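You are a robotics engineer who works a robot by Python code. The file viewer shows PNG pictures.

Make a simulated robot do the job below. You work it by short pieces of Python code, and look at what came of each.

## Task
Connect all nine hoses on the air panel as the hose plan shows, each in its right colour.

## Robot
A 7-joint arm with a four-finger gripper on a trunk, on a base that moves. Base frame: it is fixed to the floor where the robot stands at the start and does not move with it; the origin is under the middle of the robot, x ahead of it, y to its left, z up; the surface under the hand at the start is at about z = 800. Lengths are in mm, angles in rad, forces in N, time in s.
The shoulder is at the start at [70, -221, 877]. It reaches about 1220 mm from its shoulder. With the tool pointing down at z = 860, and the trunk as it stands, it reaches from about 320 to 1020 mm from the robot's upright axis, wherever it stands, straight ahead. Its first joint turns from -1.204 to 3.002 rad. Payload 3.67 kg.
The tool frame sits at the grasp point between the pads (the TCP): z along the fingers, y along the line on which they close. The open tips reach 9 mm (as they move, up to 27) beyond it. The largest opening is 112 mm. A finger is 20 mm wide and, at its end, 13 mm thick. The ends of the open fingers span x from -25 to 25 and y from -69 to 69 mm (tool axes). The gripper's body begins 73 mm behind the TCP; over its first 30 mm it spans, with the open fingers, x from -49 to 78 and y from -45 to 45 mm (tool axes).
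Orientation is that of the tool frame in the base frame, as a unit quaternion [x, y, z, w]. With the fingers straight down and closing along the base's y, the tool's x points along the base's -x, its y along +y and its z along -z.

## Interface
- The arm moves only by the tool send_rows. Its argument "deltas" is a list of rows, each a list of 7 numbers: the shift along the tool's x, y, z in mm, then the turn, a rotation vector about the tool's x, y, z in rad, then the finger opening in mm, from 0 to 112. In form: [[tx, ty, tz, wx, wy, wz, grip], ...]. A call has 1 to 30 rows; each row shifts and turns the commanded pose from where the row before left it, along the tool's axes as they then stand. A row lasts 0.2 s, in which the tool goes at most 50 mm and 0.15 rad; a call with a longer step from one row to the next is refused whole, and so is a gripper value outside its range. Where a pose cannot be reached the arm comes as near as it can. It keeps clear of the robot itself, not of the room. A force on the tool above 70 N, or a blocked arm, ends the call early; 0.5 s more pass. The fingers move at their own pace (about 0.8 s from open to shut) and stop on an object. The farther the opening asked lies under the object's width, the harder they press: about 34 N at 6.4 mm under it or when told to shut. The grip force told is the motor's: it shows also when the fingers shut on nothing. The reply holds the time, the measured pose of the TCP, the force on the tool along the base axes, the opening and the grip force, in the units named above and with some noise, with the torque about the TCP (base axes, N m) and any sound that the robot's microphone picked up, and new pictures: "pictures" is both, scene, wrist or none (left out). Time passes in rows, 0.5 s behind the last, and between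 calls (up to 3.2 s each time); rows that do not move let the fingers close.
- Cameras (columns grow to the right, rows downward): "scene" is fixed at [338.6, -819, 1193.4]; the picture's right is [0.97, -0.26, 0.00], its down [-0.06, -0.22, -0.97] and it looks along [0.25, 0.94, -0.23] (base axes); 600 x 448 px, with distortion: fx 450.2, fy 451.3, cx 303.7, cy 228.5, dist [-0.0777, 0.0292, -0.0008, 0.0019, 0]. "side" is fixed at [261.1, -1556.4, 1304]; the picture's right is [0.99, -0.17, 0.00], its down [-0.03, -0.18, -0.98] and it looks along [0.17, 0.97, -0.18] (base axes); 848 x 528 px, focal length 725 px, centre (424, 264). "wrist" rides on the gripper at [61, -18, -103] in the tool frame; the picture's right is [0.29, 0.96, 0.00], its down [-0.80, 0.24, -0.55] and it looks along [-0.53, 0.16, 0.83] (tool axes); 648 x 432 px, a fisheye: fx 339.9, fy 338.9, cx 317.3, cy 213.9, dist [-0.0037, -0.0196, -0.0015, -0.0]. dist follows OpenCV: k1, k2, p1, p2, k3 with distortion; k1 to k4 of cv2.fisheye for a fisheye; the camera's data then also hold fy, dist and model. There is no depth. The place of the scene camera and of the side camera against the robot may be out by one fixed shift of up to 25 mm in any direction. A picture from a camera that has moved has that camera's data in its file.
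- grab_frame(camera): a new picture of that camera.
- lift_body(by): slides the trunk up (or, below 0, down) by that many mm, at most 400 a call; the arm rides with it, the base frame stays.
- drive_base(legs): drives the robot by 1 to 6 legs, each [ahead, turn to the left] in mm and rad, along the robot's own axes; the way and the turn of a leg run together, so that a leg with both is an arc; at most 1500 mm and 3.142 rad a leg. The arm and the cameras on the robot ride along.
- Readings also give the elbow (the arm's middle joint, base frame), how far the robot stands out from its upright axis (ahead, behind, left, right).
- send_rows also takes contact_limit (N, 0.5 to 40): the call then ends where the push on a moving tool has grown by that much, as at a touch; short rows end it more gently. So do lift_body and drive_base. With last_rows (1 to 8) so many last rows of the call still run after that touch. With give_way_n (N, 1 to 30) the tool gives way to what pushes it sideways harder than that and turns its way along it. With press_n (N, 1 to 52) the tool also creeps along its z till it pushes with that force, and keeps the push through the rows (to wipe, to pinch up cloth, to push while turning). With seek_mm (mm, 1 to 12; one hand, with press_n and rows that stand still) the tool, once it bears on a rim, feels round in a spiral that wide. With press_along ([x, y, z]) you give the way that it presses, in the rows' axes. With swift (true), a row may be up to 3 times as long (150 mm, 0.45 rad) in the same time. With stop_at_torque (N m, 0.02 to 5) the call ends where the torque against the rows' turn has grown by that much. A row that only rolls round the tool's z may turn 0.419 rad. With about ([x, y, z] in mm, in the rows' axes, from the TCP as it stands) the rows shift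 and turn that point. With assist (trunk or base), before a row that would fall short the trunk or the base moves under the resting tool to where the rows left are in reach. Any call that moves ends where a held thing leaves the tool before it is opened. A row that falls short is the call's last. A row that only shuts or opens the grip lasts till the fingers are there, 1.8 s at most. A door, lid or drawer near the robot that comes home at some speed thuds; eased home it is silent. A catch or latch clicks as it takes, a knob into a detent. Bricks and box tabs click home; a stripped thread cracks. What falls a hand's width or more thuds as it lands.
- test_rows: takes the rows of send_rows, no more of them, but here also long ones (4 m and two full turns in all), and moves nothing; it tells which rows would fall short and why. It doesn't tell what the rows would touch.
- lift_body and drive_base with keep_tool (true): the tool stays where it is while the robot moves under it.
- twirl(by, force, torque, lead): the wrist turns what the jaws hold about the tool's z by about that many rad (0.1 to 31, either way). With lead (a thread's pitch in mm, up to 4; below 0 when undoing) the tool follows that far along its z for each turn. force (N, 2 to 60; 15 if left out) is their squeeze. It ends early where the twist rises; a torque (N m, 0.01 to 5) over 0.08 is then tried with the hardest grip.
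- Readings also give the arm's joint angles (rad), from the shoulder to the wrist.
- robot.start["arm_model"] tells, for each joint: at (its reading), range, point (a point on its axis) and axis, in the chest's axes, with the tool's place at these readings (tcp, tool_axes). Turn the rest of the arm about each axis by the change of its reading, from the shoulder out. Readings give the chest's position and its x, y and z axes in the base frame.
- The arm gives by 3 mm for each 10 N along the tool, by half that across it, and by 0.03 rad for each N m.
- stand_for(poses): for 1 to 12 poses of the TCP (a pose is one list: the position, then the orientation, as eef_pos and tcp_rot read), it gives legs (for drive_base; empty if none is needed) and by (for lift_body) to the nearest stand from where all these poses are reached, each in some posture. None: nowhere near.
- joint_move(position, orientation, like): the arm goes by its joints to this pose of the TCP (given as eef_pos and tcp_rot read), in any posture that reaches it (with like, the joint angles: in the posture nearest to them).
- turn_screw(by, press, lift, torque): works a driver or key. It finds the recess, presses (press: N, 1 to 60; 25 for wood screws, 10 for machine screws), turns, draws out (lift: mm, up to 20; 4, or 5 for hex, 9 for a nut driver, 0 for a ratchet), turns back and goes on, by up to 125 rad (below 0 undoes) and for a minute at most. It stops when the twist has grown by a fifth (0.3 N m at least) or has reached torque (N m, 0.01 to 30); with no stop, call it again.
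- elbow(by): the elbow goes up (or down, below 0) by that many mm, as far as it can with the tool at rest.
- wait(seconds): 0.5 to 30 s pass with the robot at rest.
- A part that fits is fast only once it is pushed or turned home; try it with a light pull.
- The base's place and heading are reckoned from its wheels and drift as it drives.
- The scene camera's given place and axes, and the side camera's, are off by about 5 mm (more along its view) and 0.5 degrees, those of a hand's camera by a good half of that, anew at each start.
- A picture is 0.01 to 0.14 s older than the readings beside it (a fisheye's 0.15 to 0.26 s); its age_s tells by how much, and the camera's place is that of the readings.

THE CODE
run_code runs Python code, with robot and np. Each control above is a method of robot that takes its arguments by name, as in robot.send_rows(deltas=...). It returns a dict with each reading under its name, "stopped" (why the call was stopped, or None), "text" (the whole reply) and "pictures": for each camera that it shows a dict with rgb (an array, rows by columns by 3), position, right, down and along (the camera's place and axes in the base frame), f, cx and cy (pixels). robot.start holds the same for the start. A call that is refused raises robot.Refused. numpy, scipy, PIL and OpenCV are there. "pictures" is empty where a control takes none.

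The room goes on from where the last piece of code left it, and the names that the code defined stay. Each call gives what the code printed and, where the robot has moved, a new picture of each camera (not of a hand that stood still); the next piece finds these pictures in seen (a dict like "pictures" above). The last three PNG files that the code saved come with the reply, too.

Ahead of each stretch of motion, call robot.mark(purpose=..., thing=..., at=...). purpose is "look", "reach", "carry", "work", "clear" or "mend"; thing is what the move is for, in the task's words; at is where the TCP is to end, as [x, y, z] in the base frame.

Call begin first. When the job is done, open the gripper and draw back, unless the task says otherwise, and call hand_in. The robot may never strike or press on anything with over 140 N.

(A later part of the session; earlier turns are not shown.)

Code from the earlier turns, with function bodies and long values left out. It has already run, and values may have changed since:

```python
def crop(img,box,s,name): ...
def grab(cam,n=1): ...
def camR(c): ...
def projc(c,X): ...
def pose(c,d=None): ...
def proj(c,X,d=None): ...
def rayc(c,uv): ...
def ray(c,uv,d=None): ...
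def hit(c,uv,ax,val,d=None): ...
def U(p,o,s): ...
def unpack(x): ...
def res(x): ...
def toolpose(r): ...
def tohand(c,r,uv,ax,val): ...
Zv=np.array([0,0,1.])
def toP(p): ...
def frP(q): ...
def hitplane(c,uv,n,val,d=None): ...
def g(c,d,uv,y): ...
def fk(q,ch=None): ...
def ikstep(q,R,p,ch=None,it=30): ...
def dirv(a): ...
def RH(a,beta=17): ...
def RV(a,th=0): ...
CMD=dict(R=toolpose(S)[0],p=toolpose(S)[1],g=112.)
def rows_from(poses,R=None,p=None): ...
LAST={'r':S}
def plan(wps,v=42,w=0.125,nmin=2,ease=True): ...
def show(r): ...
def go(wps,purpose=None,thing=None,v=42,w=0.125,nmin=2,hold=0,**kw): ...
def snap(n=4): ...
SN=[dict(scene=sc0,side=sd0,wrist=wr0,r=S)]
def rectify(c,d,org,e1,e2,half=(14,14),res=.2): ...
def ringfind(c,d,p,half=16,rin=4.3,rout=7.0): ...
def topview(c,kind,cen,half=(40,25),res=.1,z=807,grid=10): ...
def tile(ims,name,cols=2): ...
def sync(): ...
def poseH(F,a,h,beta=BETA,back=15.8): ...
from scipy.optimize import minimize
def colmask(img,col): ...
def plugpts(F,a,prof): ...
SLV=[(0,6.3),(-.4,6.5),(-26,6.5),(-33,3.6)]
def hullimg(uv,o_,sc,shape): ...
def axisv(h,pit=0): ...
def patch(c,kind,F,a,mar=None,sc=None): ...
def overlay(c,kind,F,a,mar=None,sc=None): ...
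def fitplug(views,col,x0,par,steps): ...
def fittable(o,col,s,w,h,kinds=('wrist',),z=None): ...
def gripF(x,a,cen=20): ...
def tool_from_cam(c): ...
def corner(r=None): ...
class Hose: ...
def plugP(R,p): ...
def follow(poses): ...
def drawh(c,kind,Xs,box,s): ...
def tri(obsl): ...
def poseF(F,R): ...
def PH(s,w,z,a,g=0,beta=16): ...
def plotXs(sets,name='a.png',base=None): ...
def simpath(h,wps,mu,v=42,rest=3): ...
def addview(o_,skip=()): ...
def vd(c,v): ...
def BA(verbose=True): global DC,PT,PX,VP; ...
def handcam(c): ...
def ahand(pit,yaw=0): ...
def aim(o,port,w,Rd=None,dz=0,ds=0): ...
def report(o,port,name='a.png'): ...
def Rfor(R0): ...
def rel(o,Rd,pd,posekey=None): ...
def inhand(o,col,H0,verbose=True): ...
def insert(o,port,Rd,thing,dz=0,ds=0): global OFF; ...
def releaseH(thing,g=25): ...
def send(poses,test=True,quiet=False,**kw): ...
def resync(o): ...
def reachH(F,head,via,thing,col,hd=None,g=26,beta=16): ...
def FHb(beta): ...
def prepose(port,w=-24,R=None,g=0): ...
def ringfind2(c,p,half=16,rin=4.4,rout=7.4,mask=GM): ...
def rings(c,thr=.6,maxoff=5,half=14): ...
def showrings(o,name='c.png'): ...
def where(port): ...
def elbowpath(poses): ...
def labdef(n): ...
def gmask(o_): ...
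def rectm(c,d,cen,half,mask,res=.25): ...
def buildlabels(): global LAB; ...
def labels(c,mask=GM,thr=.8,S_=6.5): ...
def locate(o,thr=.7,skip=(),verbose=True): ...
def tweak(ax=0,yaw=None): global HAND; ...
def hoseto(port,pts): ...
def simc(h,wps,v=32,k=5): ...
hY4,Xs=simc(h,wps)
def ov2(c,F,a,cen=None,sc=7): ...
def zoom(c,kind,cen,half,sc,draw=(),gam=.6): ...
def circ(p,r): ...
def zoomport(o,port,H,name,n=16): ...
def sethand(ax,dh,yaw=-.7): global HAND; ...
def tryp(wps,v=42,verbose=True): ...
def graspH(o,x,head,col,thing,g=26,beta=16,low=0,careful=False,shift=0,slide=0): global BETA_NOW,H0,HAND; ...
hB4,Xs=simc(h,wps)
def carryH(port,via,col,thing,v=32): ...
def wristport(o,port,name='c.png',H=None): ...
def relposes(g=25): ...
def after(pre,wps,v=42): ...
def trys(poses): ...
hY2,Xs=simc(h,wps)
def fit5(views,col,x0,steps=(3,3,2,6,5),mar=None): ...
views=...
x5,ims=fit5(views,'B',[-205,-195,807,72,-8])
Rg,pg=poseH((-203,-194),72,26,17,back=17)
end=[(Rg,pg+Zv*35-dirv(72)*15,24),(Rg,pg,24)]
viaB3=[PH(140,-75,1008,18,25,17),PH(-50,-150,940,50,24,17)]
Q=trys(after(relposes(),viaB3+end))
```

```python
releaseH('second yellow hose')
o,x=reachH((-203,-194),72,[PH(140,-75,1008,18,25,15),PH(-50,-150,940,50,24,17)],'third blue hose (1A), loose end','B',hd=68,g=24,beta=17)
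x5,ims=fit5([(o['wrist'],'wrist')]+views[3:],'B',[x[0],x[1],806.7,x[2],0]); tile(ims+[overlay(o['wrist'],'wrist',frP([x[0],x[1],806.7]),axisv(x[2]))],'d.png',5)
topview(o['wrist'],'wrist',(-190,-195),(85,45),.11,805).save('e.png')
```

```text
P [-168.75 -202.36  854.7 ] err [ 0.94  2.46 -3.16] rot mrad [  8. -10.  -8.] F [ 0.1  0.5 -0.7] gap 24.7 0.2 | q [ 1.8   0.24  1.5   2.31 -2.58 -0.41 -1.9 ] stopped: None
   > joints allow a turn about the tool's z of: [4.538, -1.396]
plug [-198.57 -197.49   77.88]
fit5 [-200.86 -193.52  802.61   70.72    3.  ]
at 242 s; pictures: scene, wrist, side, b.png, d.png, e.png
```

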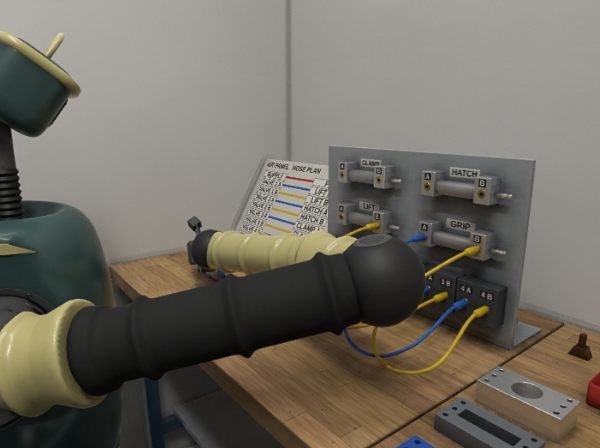

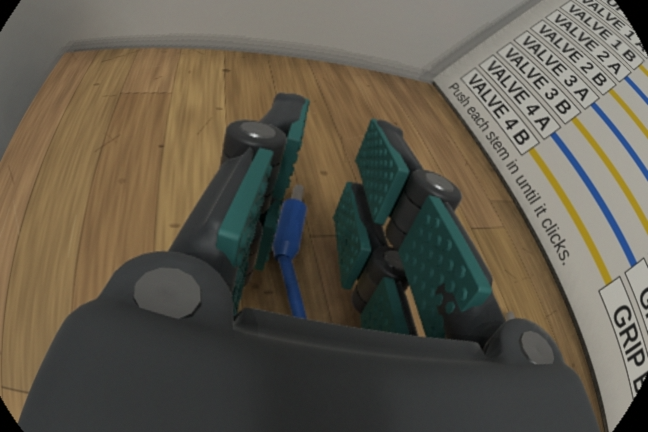

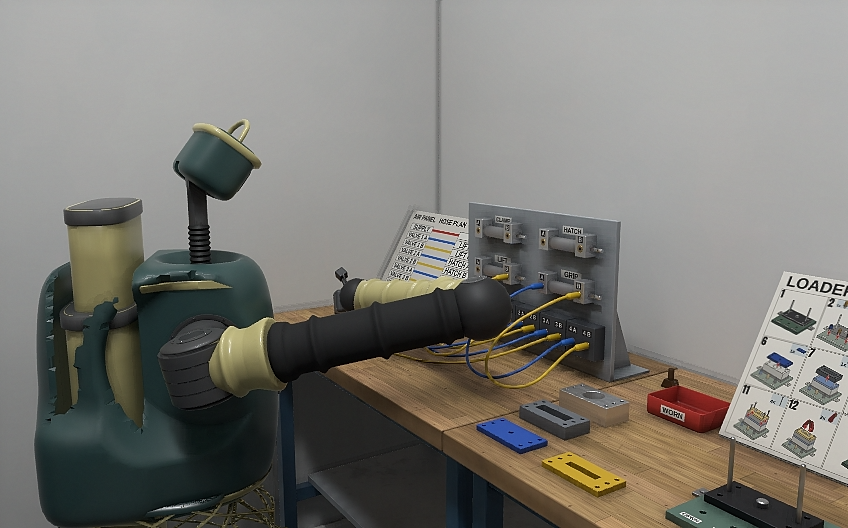

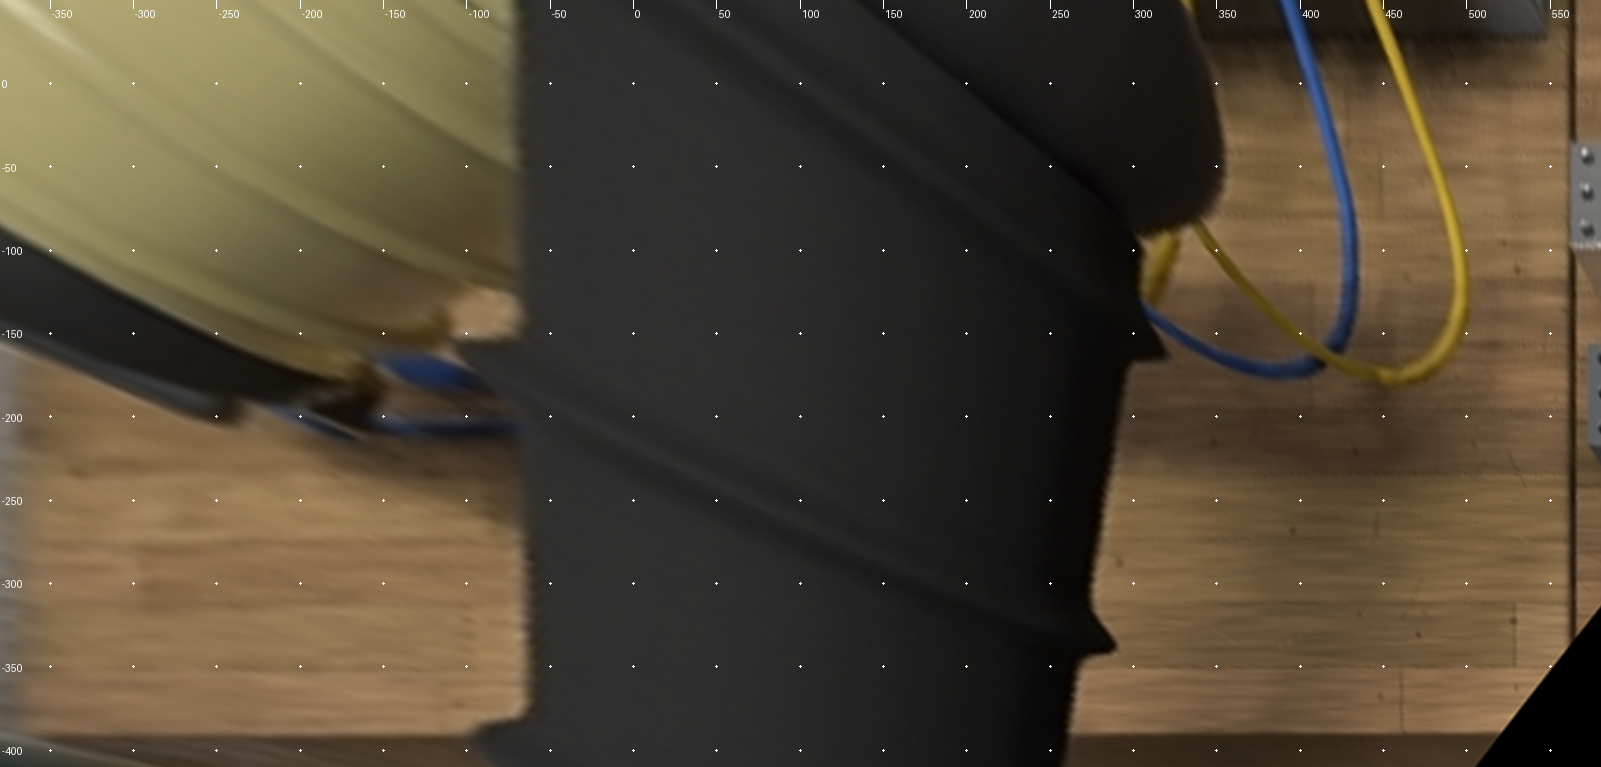

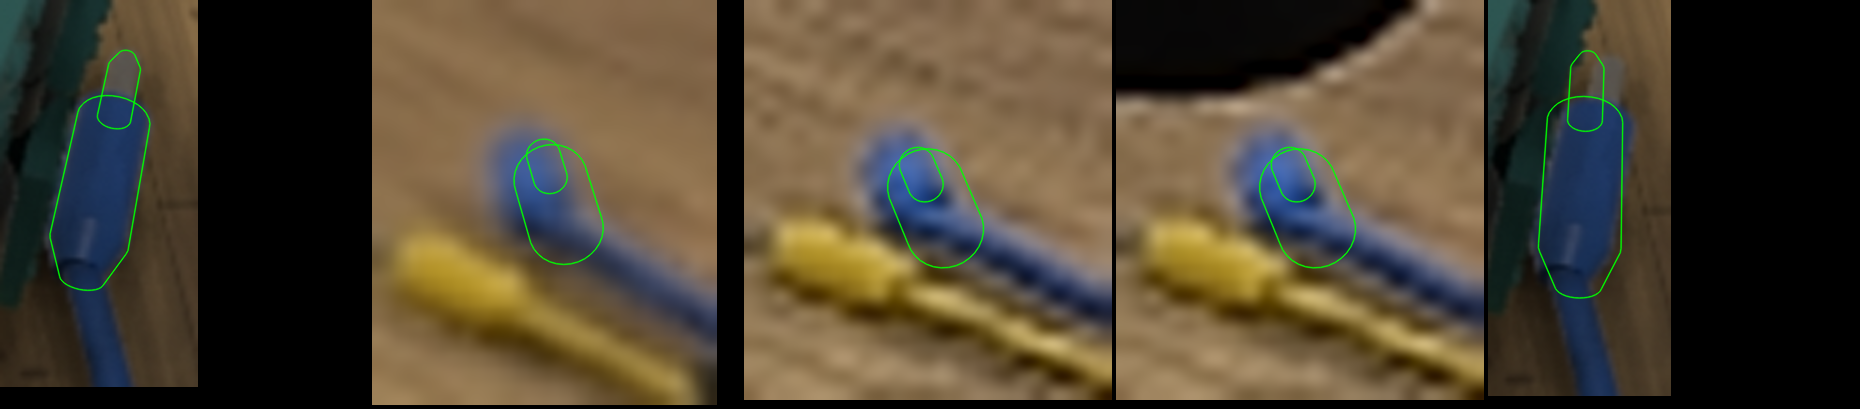

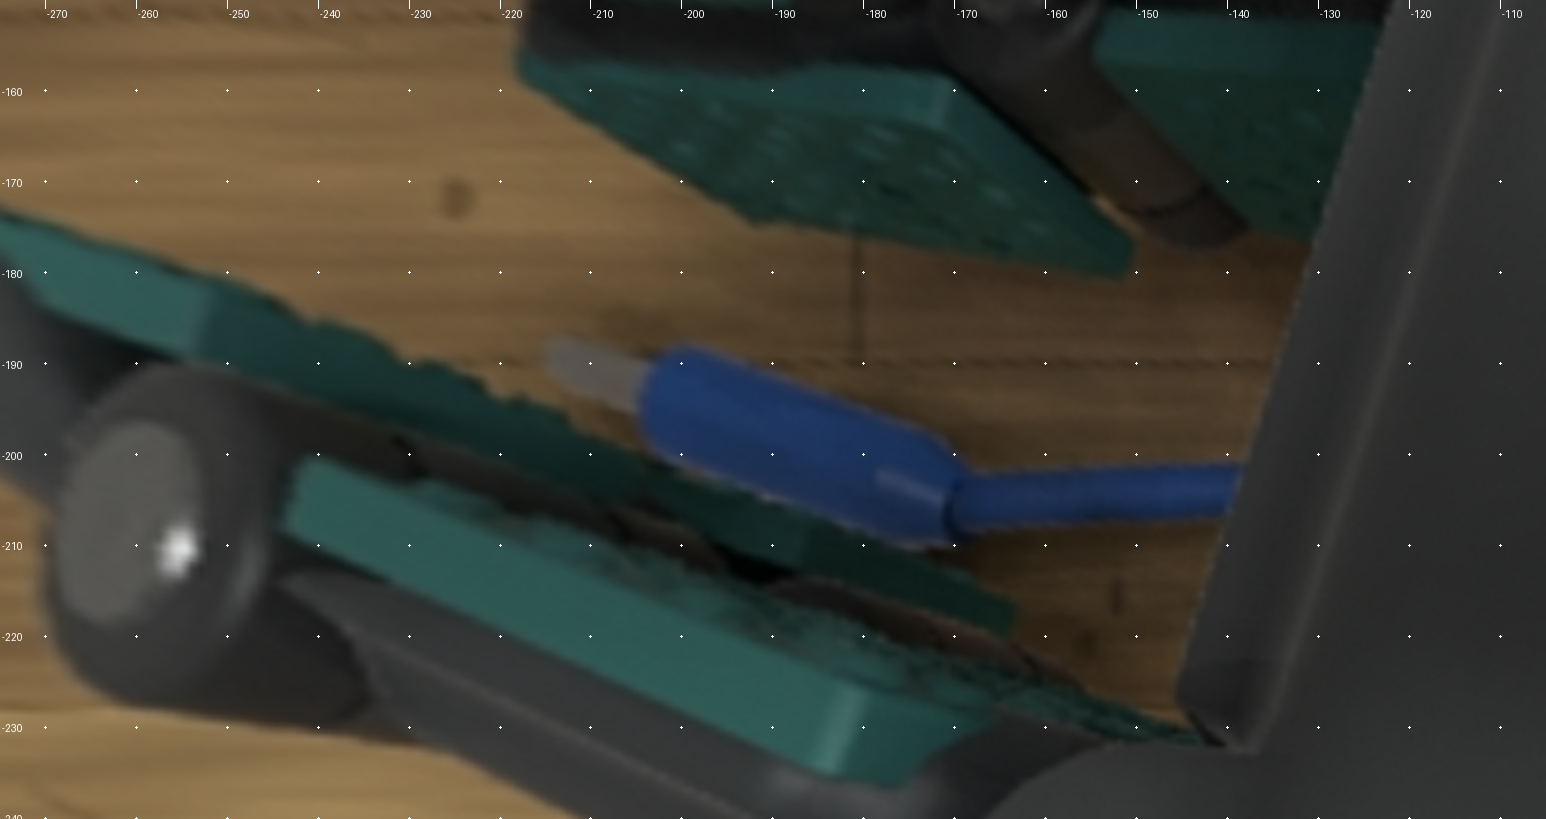

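```python
def fitslv(c,col,x0,z=806.7,kind='wrist'):
    par=lambda x:(frP([x[0],x[1],z]),axisv(x[2])); x0=np.array(x0,float); steps=np.array([2,2,4.])
    im,lo,sc=patch(c,kind,*par(x0)); m,occ=colmask(im,col); wt=1-occ*(m<.3)
    def cost(x):
        M=hullimg(proj(c,plugpts(*par(x0+x*steps),SLV),DC[kind]),lo,sc,m.shape); return (M*(1-2*m)*wt).sum()/sc**2
    x=np.zeros(3)
    for k in (1,.4): x=minimize(cost,x,method='Nelder-Mead',options=dict(initial_simplex=x+np.vstack([np.zeros(3),np.eye(3)*k]),xatol=.02,fatol=.05)).x
    x=x0+x*steps; print('sleeve',x); return x,overlay(c,kind,*par(x),14,9)
x,im=fitslv(o['wrist'],'B',[-200,-194,70]); im.save('a.png')
print('cmd',toP(CMD['p']),'snap',toP(tool_from_cam(o['wrist'])[1]))
for i in range(5):
    c,r_=grab('wrist'); print(toP(tool_from_cam(c)[1]),toP(np.array(r_['eef_pos'])) if 'eef_pos' in r_ else '',r_.get('chest position'))
```

```text
sleeve [-197.34 -195.18   69.71]
cmd [-169.68 -204.83  857.86] snap [-166.66 -202.06  854.07]
[-166.66 -202.06  854.07]  None
[-166.66 -202.06  854.07]  None
[-166.66 -202.06  854.07]  None
[-166.66 -202.06  854.07]  None
[-166.66 -202.06  854.07]  None
at 242 s; pictures: a.png
```

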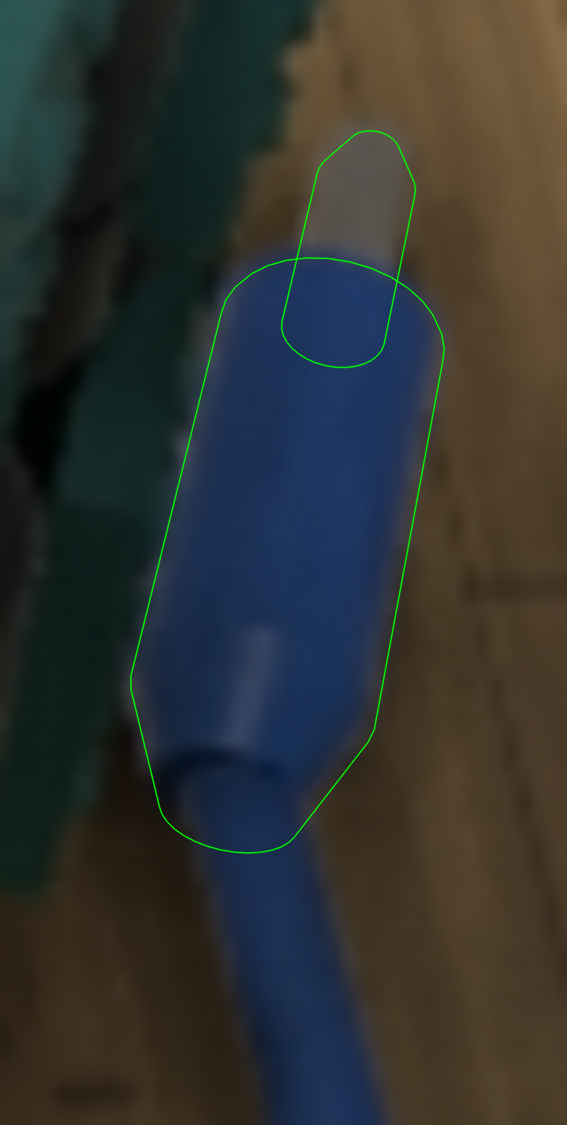

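```python
x=np.array([-198.8,-194.7,70.])
o=graspH(o,x,72,'B','third blue hose (1A), loose end',g=24,beta=17,careful=True,shift=0,low=1.0)
```

```text
delta [  1.07  -4.38 -23.2 ]
P [-167.31 -207.43  831.9 ] err [ 1.31  1.78 -2.76] rot mrad [ 6. -6. -6.] F [ 0.09 -0.04  2.6 ] gap 24.7 0.1 | q [ 1.69  0.24  1.52  2.32 -2.59 -0.46 -1.97] stopped: None
   > joints allow a turn about the tool's z of: [4.363, -1.396]
P [-166.86 -207.4   831.6 ] err [ 1.76  1.81 -3.06] rot mrad [ 6. -4. -4.] F [0.64 0.49 3.6 ] gap 13.3 34.4 | q [ 1.68  0.24  1.52  2.32 -2.59 -0.46 -1.97] stopped: None
   > mean force: [0.57, 0.09, 4.18]
   > joints allow a turn about the tool's z of: [4.363, -1.396]
dz -0.98
in hand raw axial, yaw -1.95 2.76
at 244 s; pictures: scene, wrist, side, c.png
```

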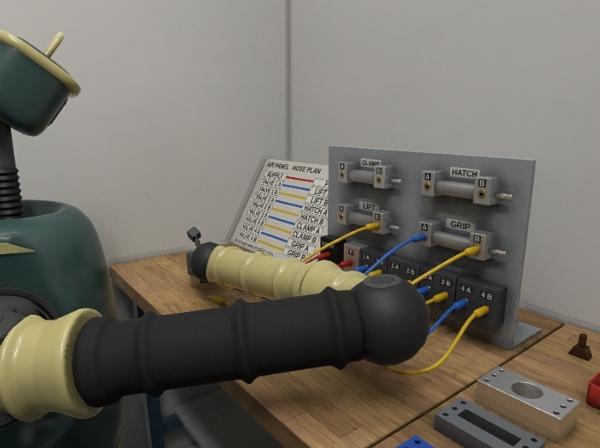

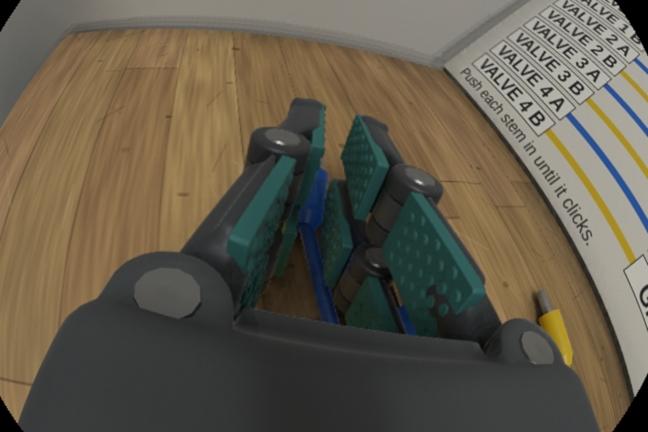

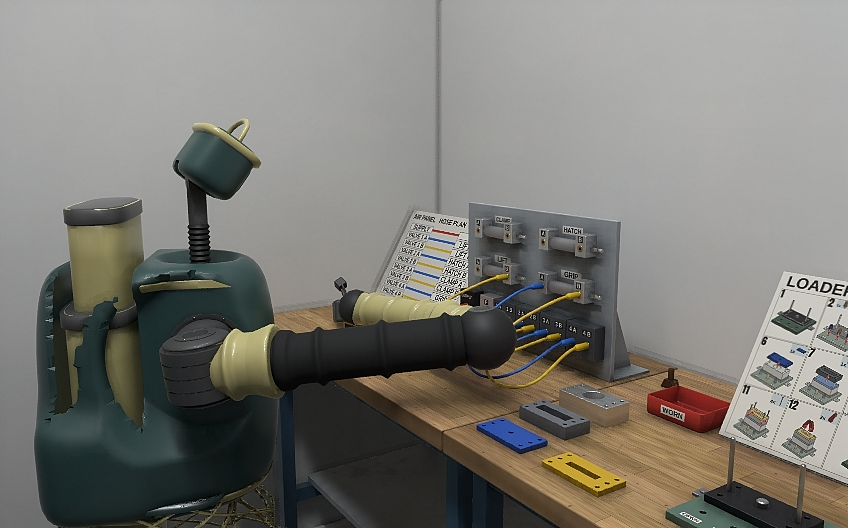

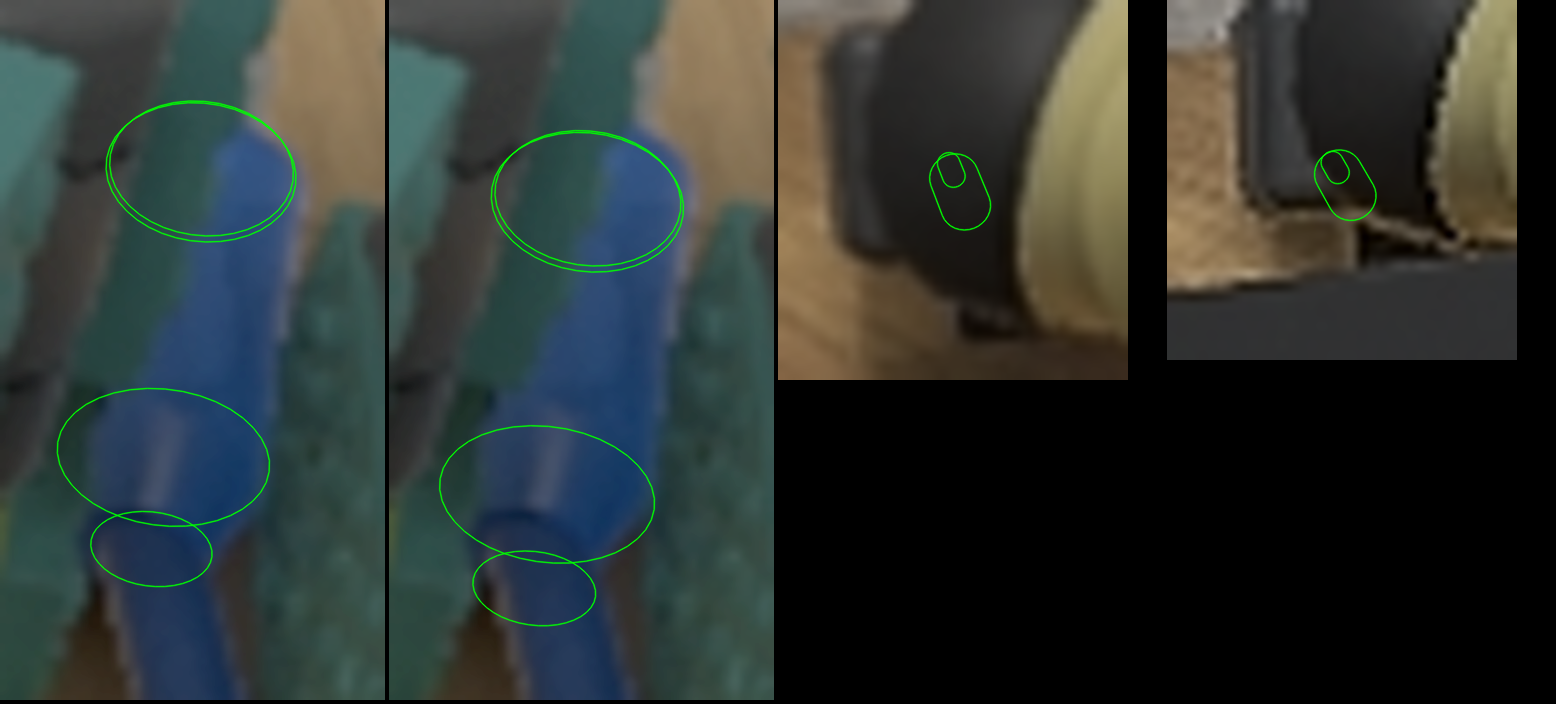

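```python
print(toP(np.array(LAST['r']['elbow'])))
Fh,ah,uh=FHb(17); H0=dict(F=Fh,a=ah); sethand(-.5,0,2)
h=hoseto('1A',[(-100,-205,803),(10,-190,808),(130,-150,835),(208,-70,868)])
via=[PH(-175,-205,875,70,0,17),PH(-80,-180,950,50,0,17),PH(40,-108,982,22,0,17),PH(125,-48,979,3,0,17)]
wps=[(CMD['R'],CMD['p']+Zv*22,0)]+via+[prepose('LA')]
hB3,Xs=simc(h,wps)
plotXs([(X,c) for X,c in zip(Xs,['black','red','orange','green','cyan','blue','purple'])]+[(hY4.x,'gold'),(hB4.x,'navy'),(hY2.x,'gold')],'a.png',base=[])
Q=trys(plan(wps,v=32))
def segd(P,a,b):
    t=np.clip((P-a)@(b-a)/((b-a)@(b-a)),0,1); return np.linalg.norm(P-a-t[:,None]*(b-a),axis=1).min()
LOOPS=np.vstack([hY4.x,hB4.x,hY2.x])
for q in Q[::2]:
    J=toP(fk(q)[2]); print(J[3].round(),J[5].round(),round(segd(LOOPS,J[3],J[5])))
```

```text
[ 516.15 -263.01  933.4 ]
16 every row is in reach | maxstep 0.1 q [ 2.07  0.53  1.55  2.31 -2.39 -1.29 -1.54] elbow [ 605. -408. 1099.] maxw -263.0 minz 950.0
[ 512. -261.  934.] [  33. -273.  893.] 50
[ 515. -271.  977.] [  36. -276.  930.] 74
[ 546. -310. 1030.] [  67. -296.  982.] 126
[ 574. -348. 1057.] [  95. -324. 1023.] 171
[ 596. -384. 1079.] [ 117. -346. 1050.] 205
[ 604. -405. 1096.] [ 127. -345. 1067.] 218
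[ 604. -413. 1106.] [ 131. -330. 1071.] 213
[ 600. -411. 1110.] [ 133. -300. 1068.] 195
[ 605. -408. 1099.] [ 145. -269. 1063.] 172
at 244 s; pictures: scene, wrist, side, a.png
```

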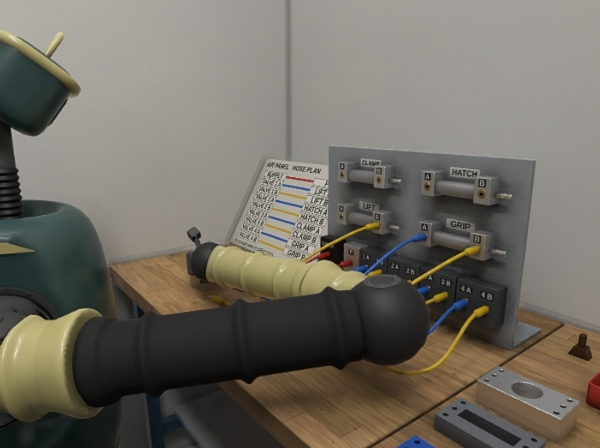

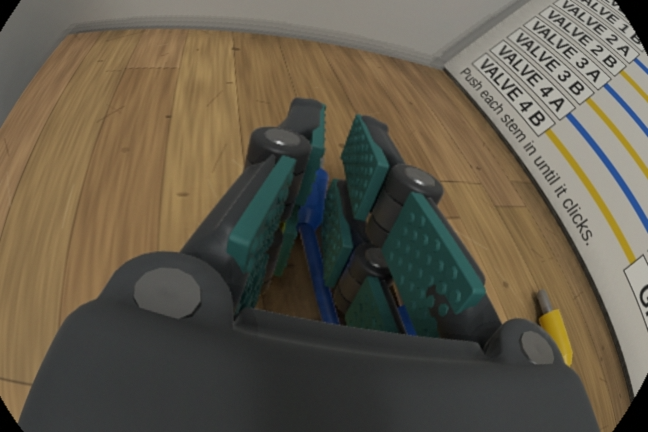

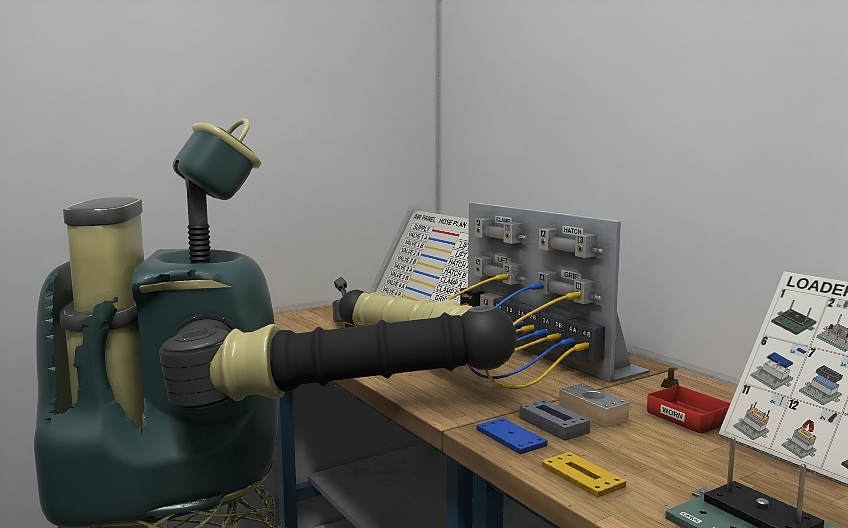

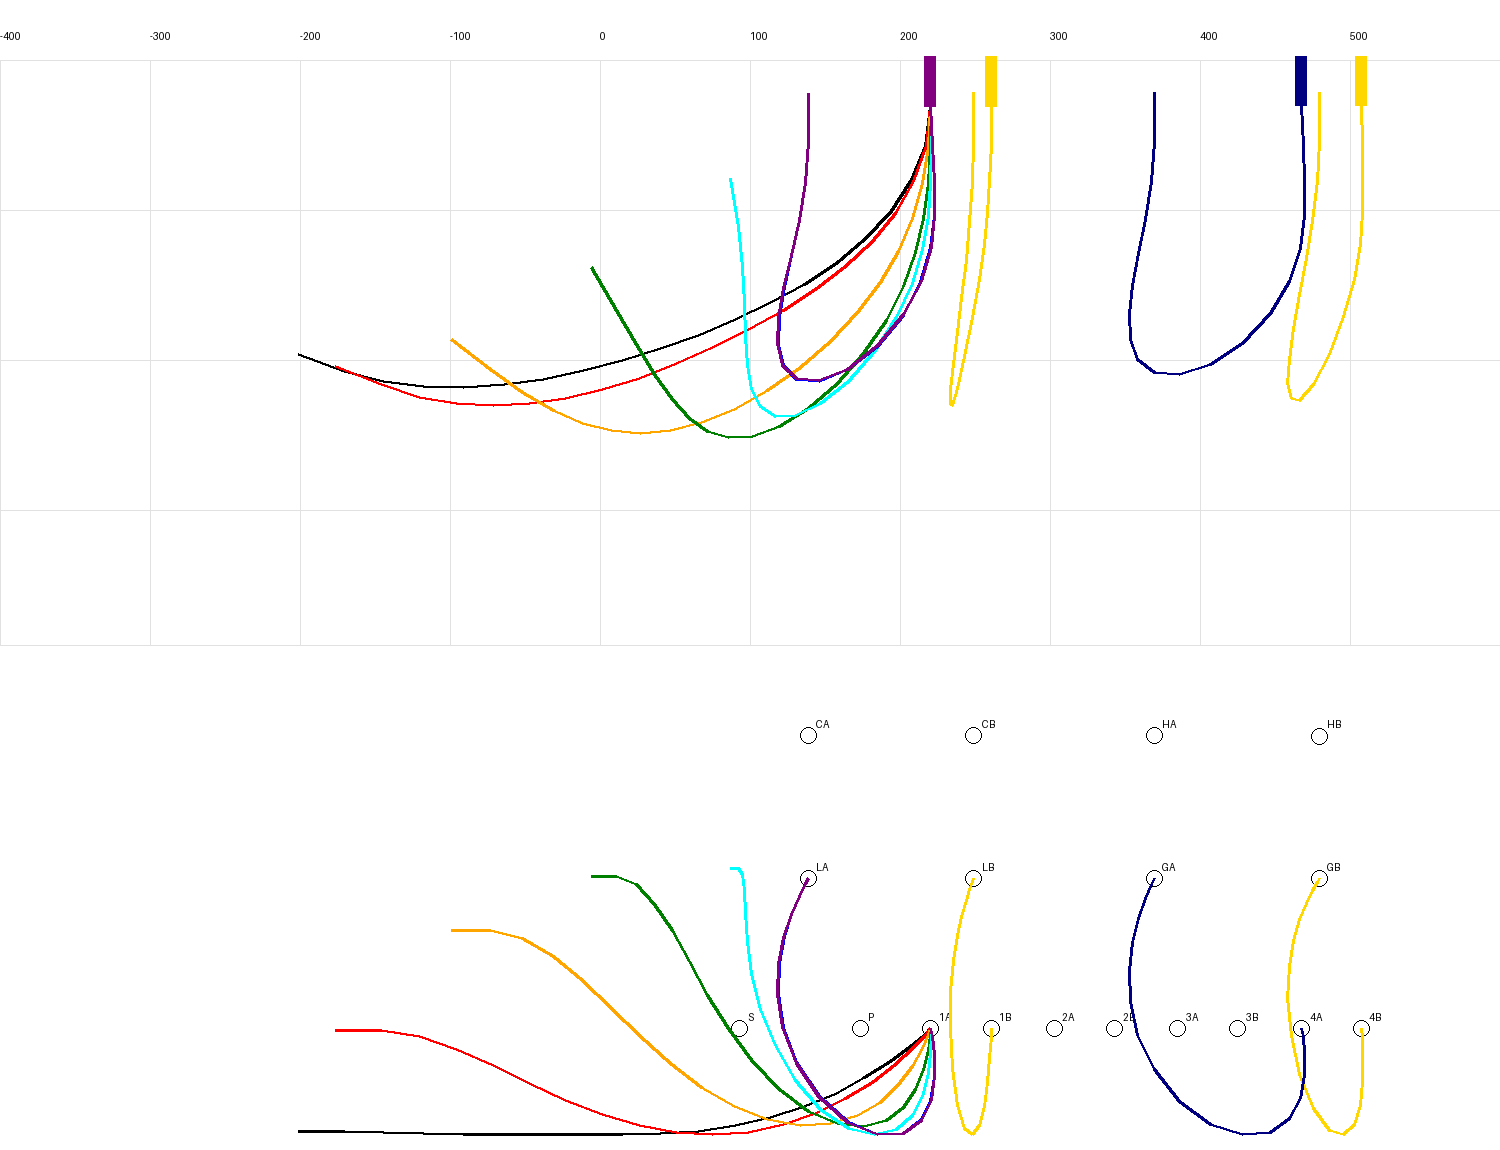

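```python
via=[PH(-168,-222,868,70,0,17),PH(-72,-200,945,50,0,17),PH(42,-115,982,22,0,17),PH(125,-48,979,3,0,17)]
o=carryH('LA',via,'B','third blue hose (1A), loose end to LIFT A'); wristport(o,'LA','d.png')
```

```text
P [140.   -56.76 998.9 ] err [ 0.53  0.79 -0.56] rot mrad [-2.  2. -3.] F [ 0.24 -0.21  0.  ] gap 13.3 34.0 | q [ 2.06  0.53  1.55  2.3  -2.39 -1.29 -1.54] stopped: None
   > joints allow a turn about the tool's z of: [5.411, -2.443]
locate rings ['CB', 'LA'] labels ['CB', 'LB', 'GA'] off [ 0.3  -0.09 -0.11] [-0.42  0.53 -0.  ] cost 1.9
plug-port [ -0.75 -22.4   -1.66] axis deg [-0.15 -0.24]
at 248 s; pictures: scene, wrist, side, c.png, a.png, d.png
```

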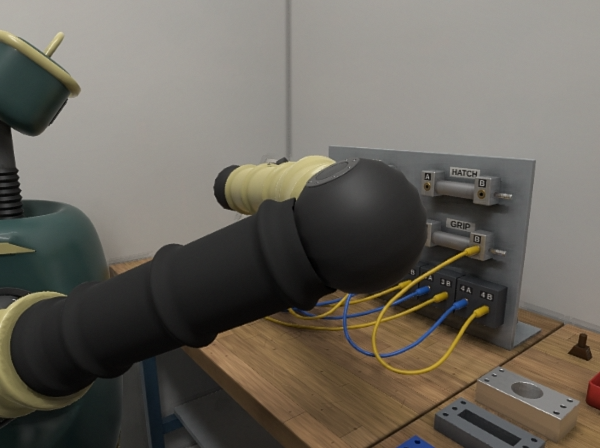

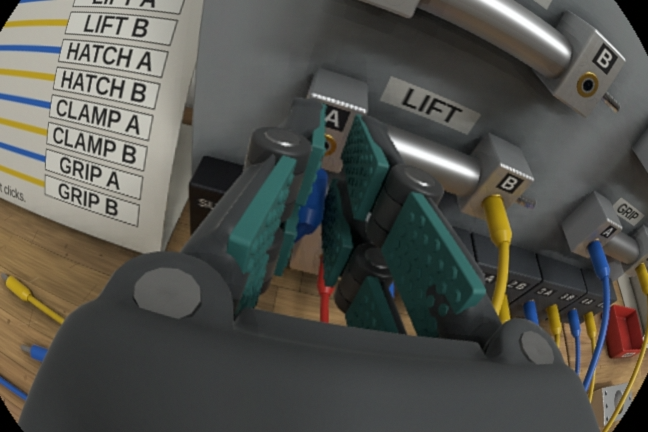

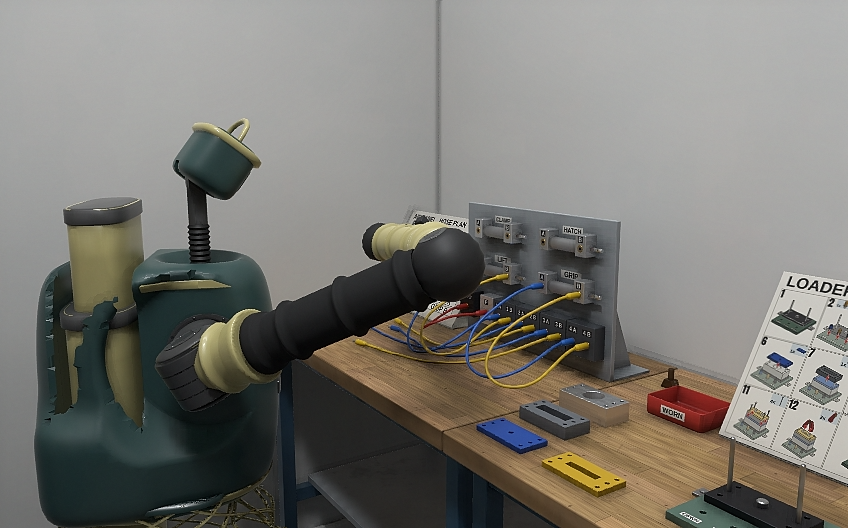

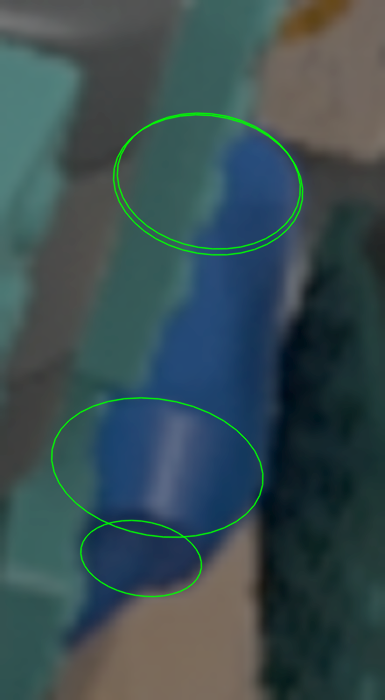

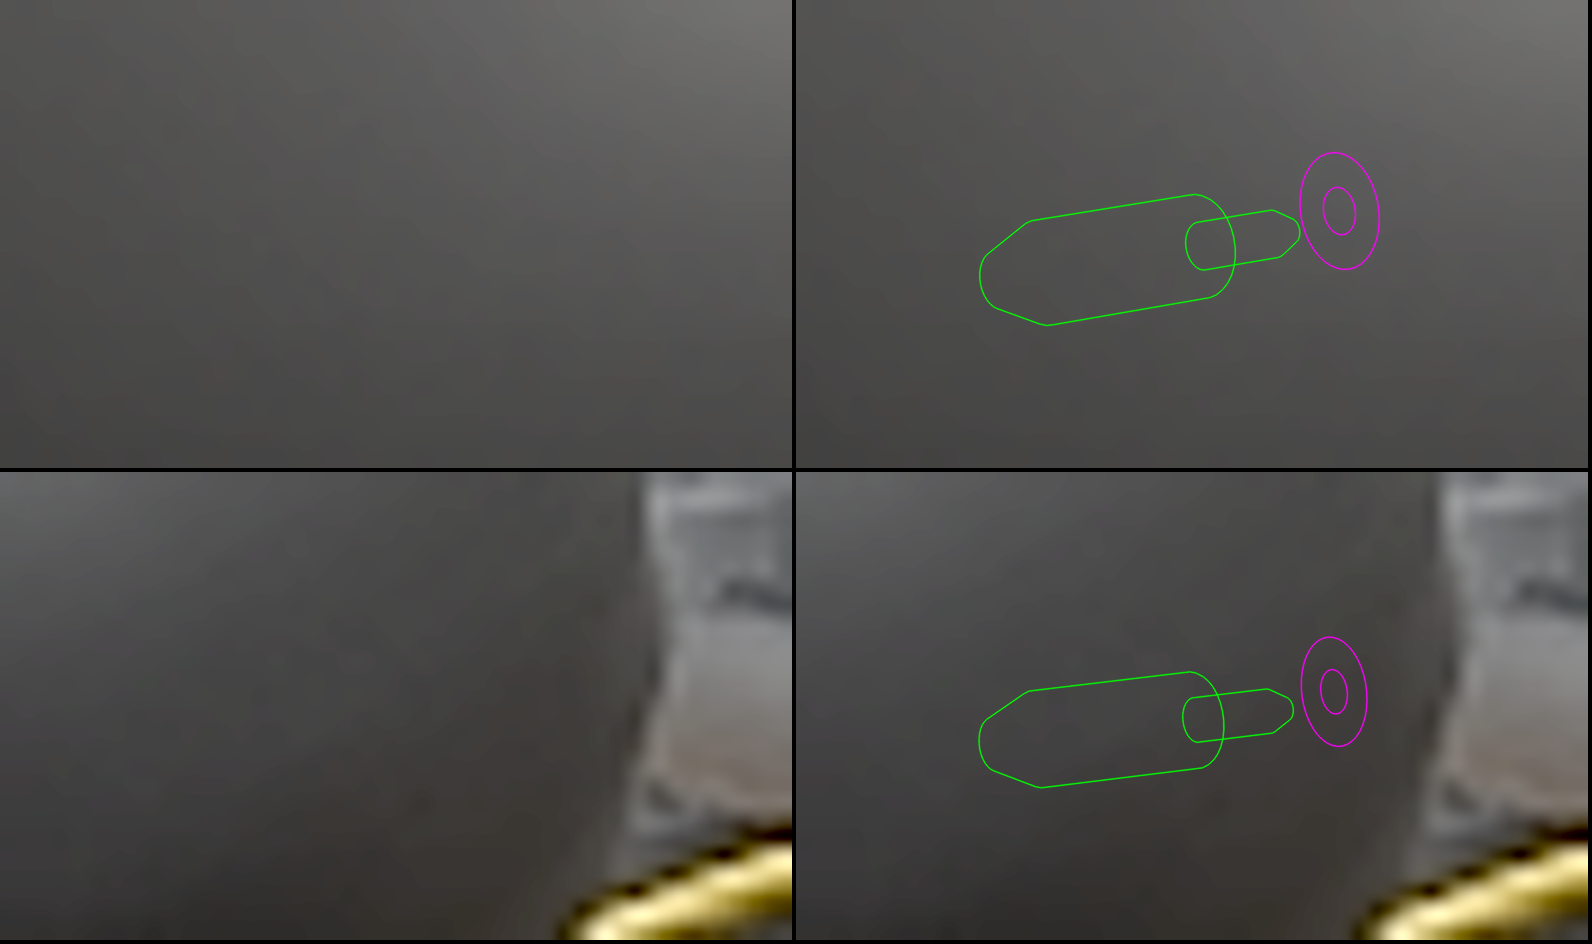

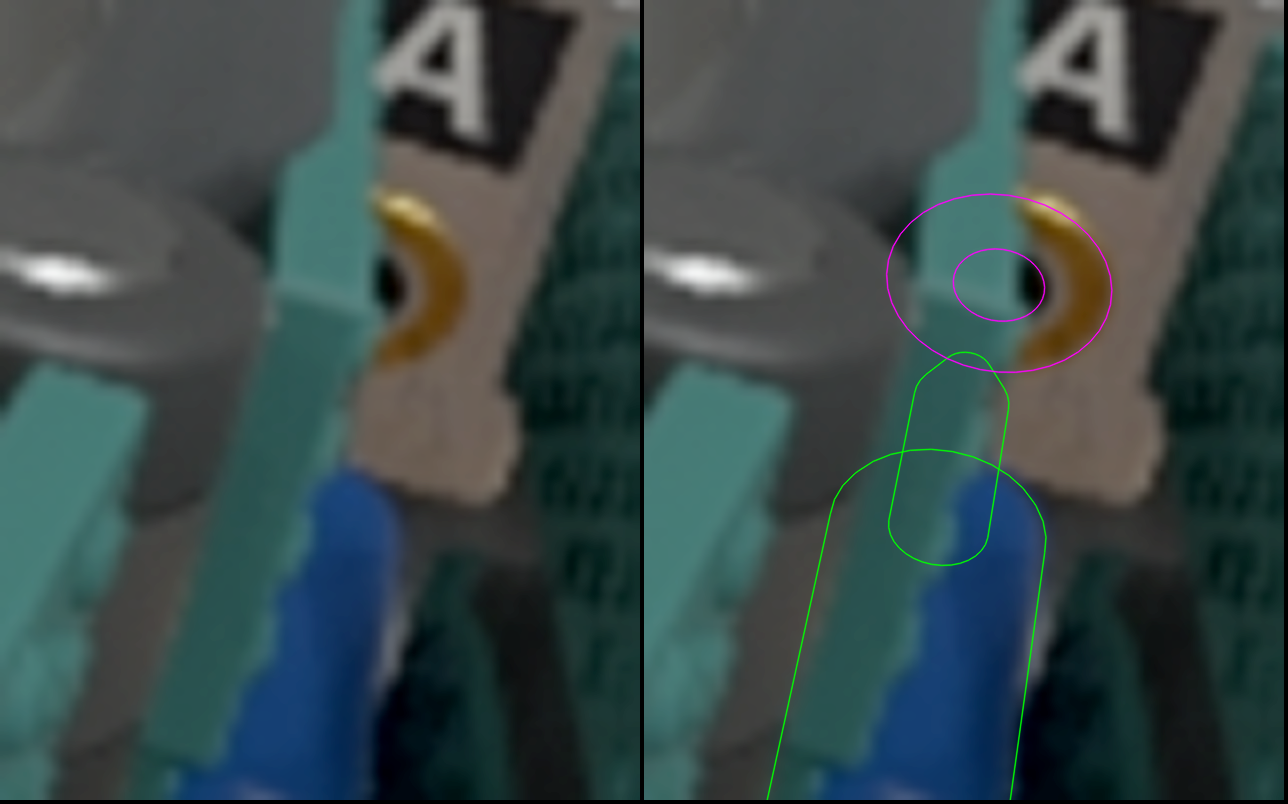

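```python
sethand(-.3,-.5,1.6)
resync(o); ok=insert(o,'LA',Rfor(RH(0,17)),'third blue hose into LIFT A',dz=0); print(ok)
o=snap(8)
topview(o['side'],'side',(0,-190),(330,170),.45,804,50).save('a.png')
```

```text
P [ 140.47  -42.84 1000.  ] err [ 1.1  -2.09  0.04] rot mrad [-2. -4. -3.] F [ 1.4  -3.09 -3.  ] gap 13.3 33.7 | q [ 2.06  0.52  1.54  2.27 -2.39 -1.28 -1.55] stopped: None
   > joints allow a turn about the tool's z of: [5.411, -2.443]
  at [  0.11 -10.76  -0.58]
P [ 140.04  -31.8  1001.4 ] err [ 0.67 -6.04  1.44] rot mrad [-6. -4.  2.] F [  1.56 -14.02  -3.5 ] gap 13.1 33.4 | q [ 2.06  0.51  1.54  2.25 -2.39 -1.27 -1.57] stopped: None
   > joints allow a turn about the tool's z of: [5.411, -2.443]
   > heard: snap
  at [ 0.15 -0.34 -0.31]
True
at 251 s; pictures: scene, wrist, side, a.png
```

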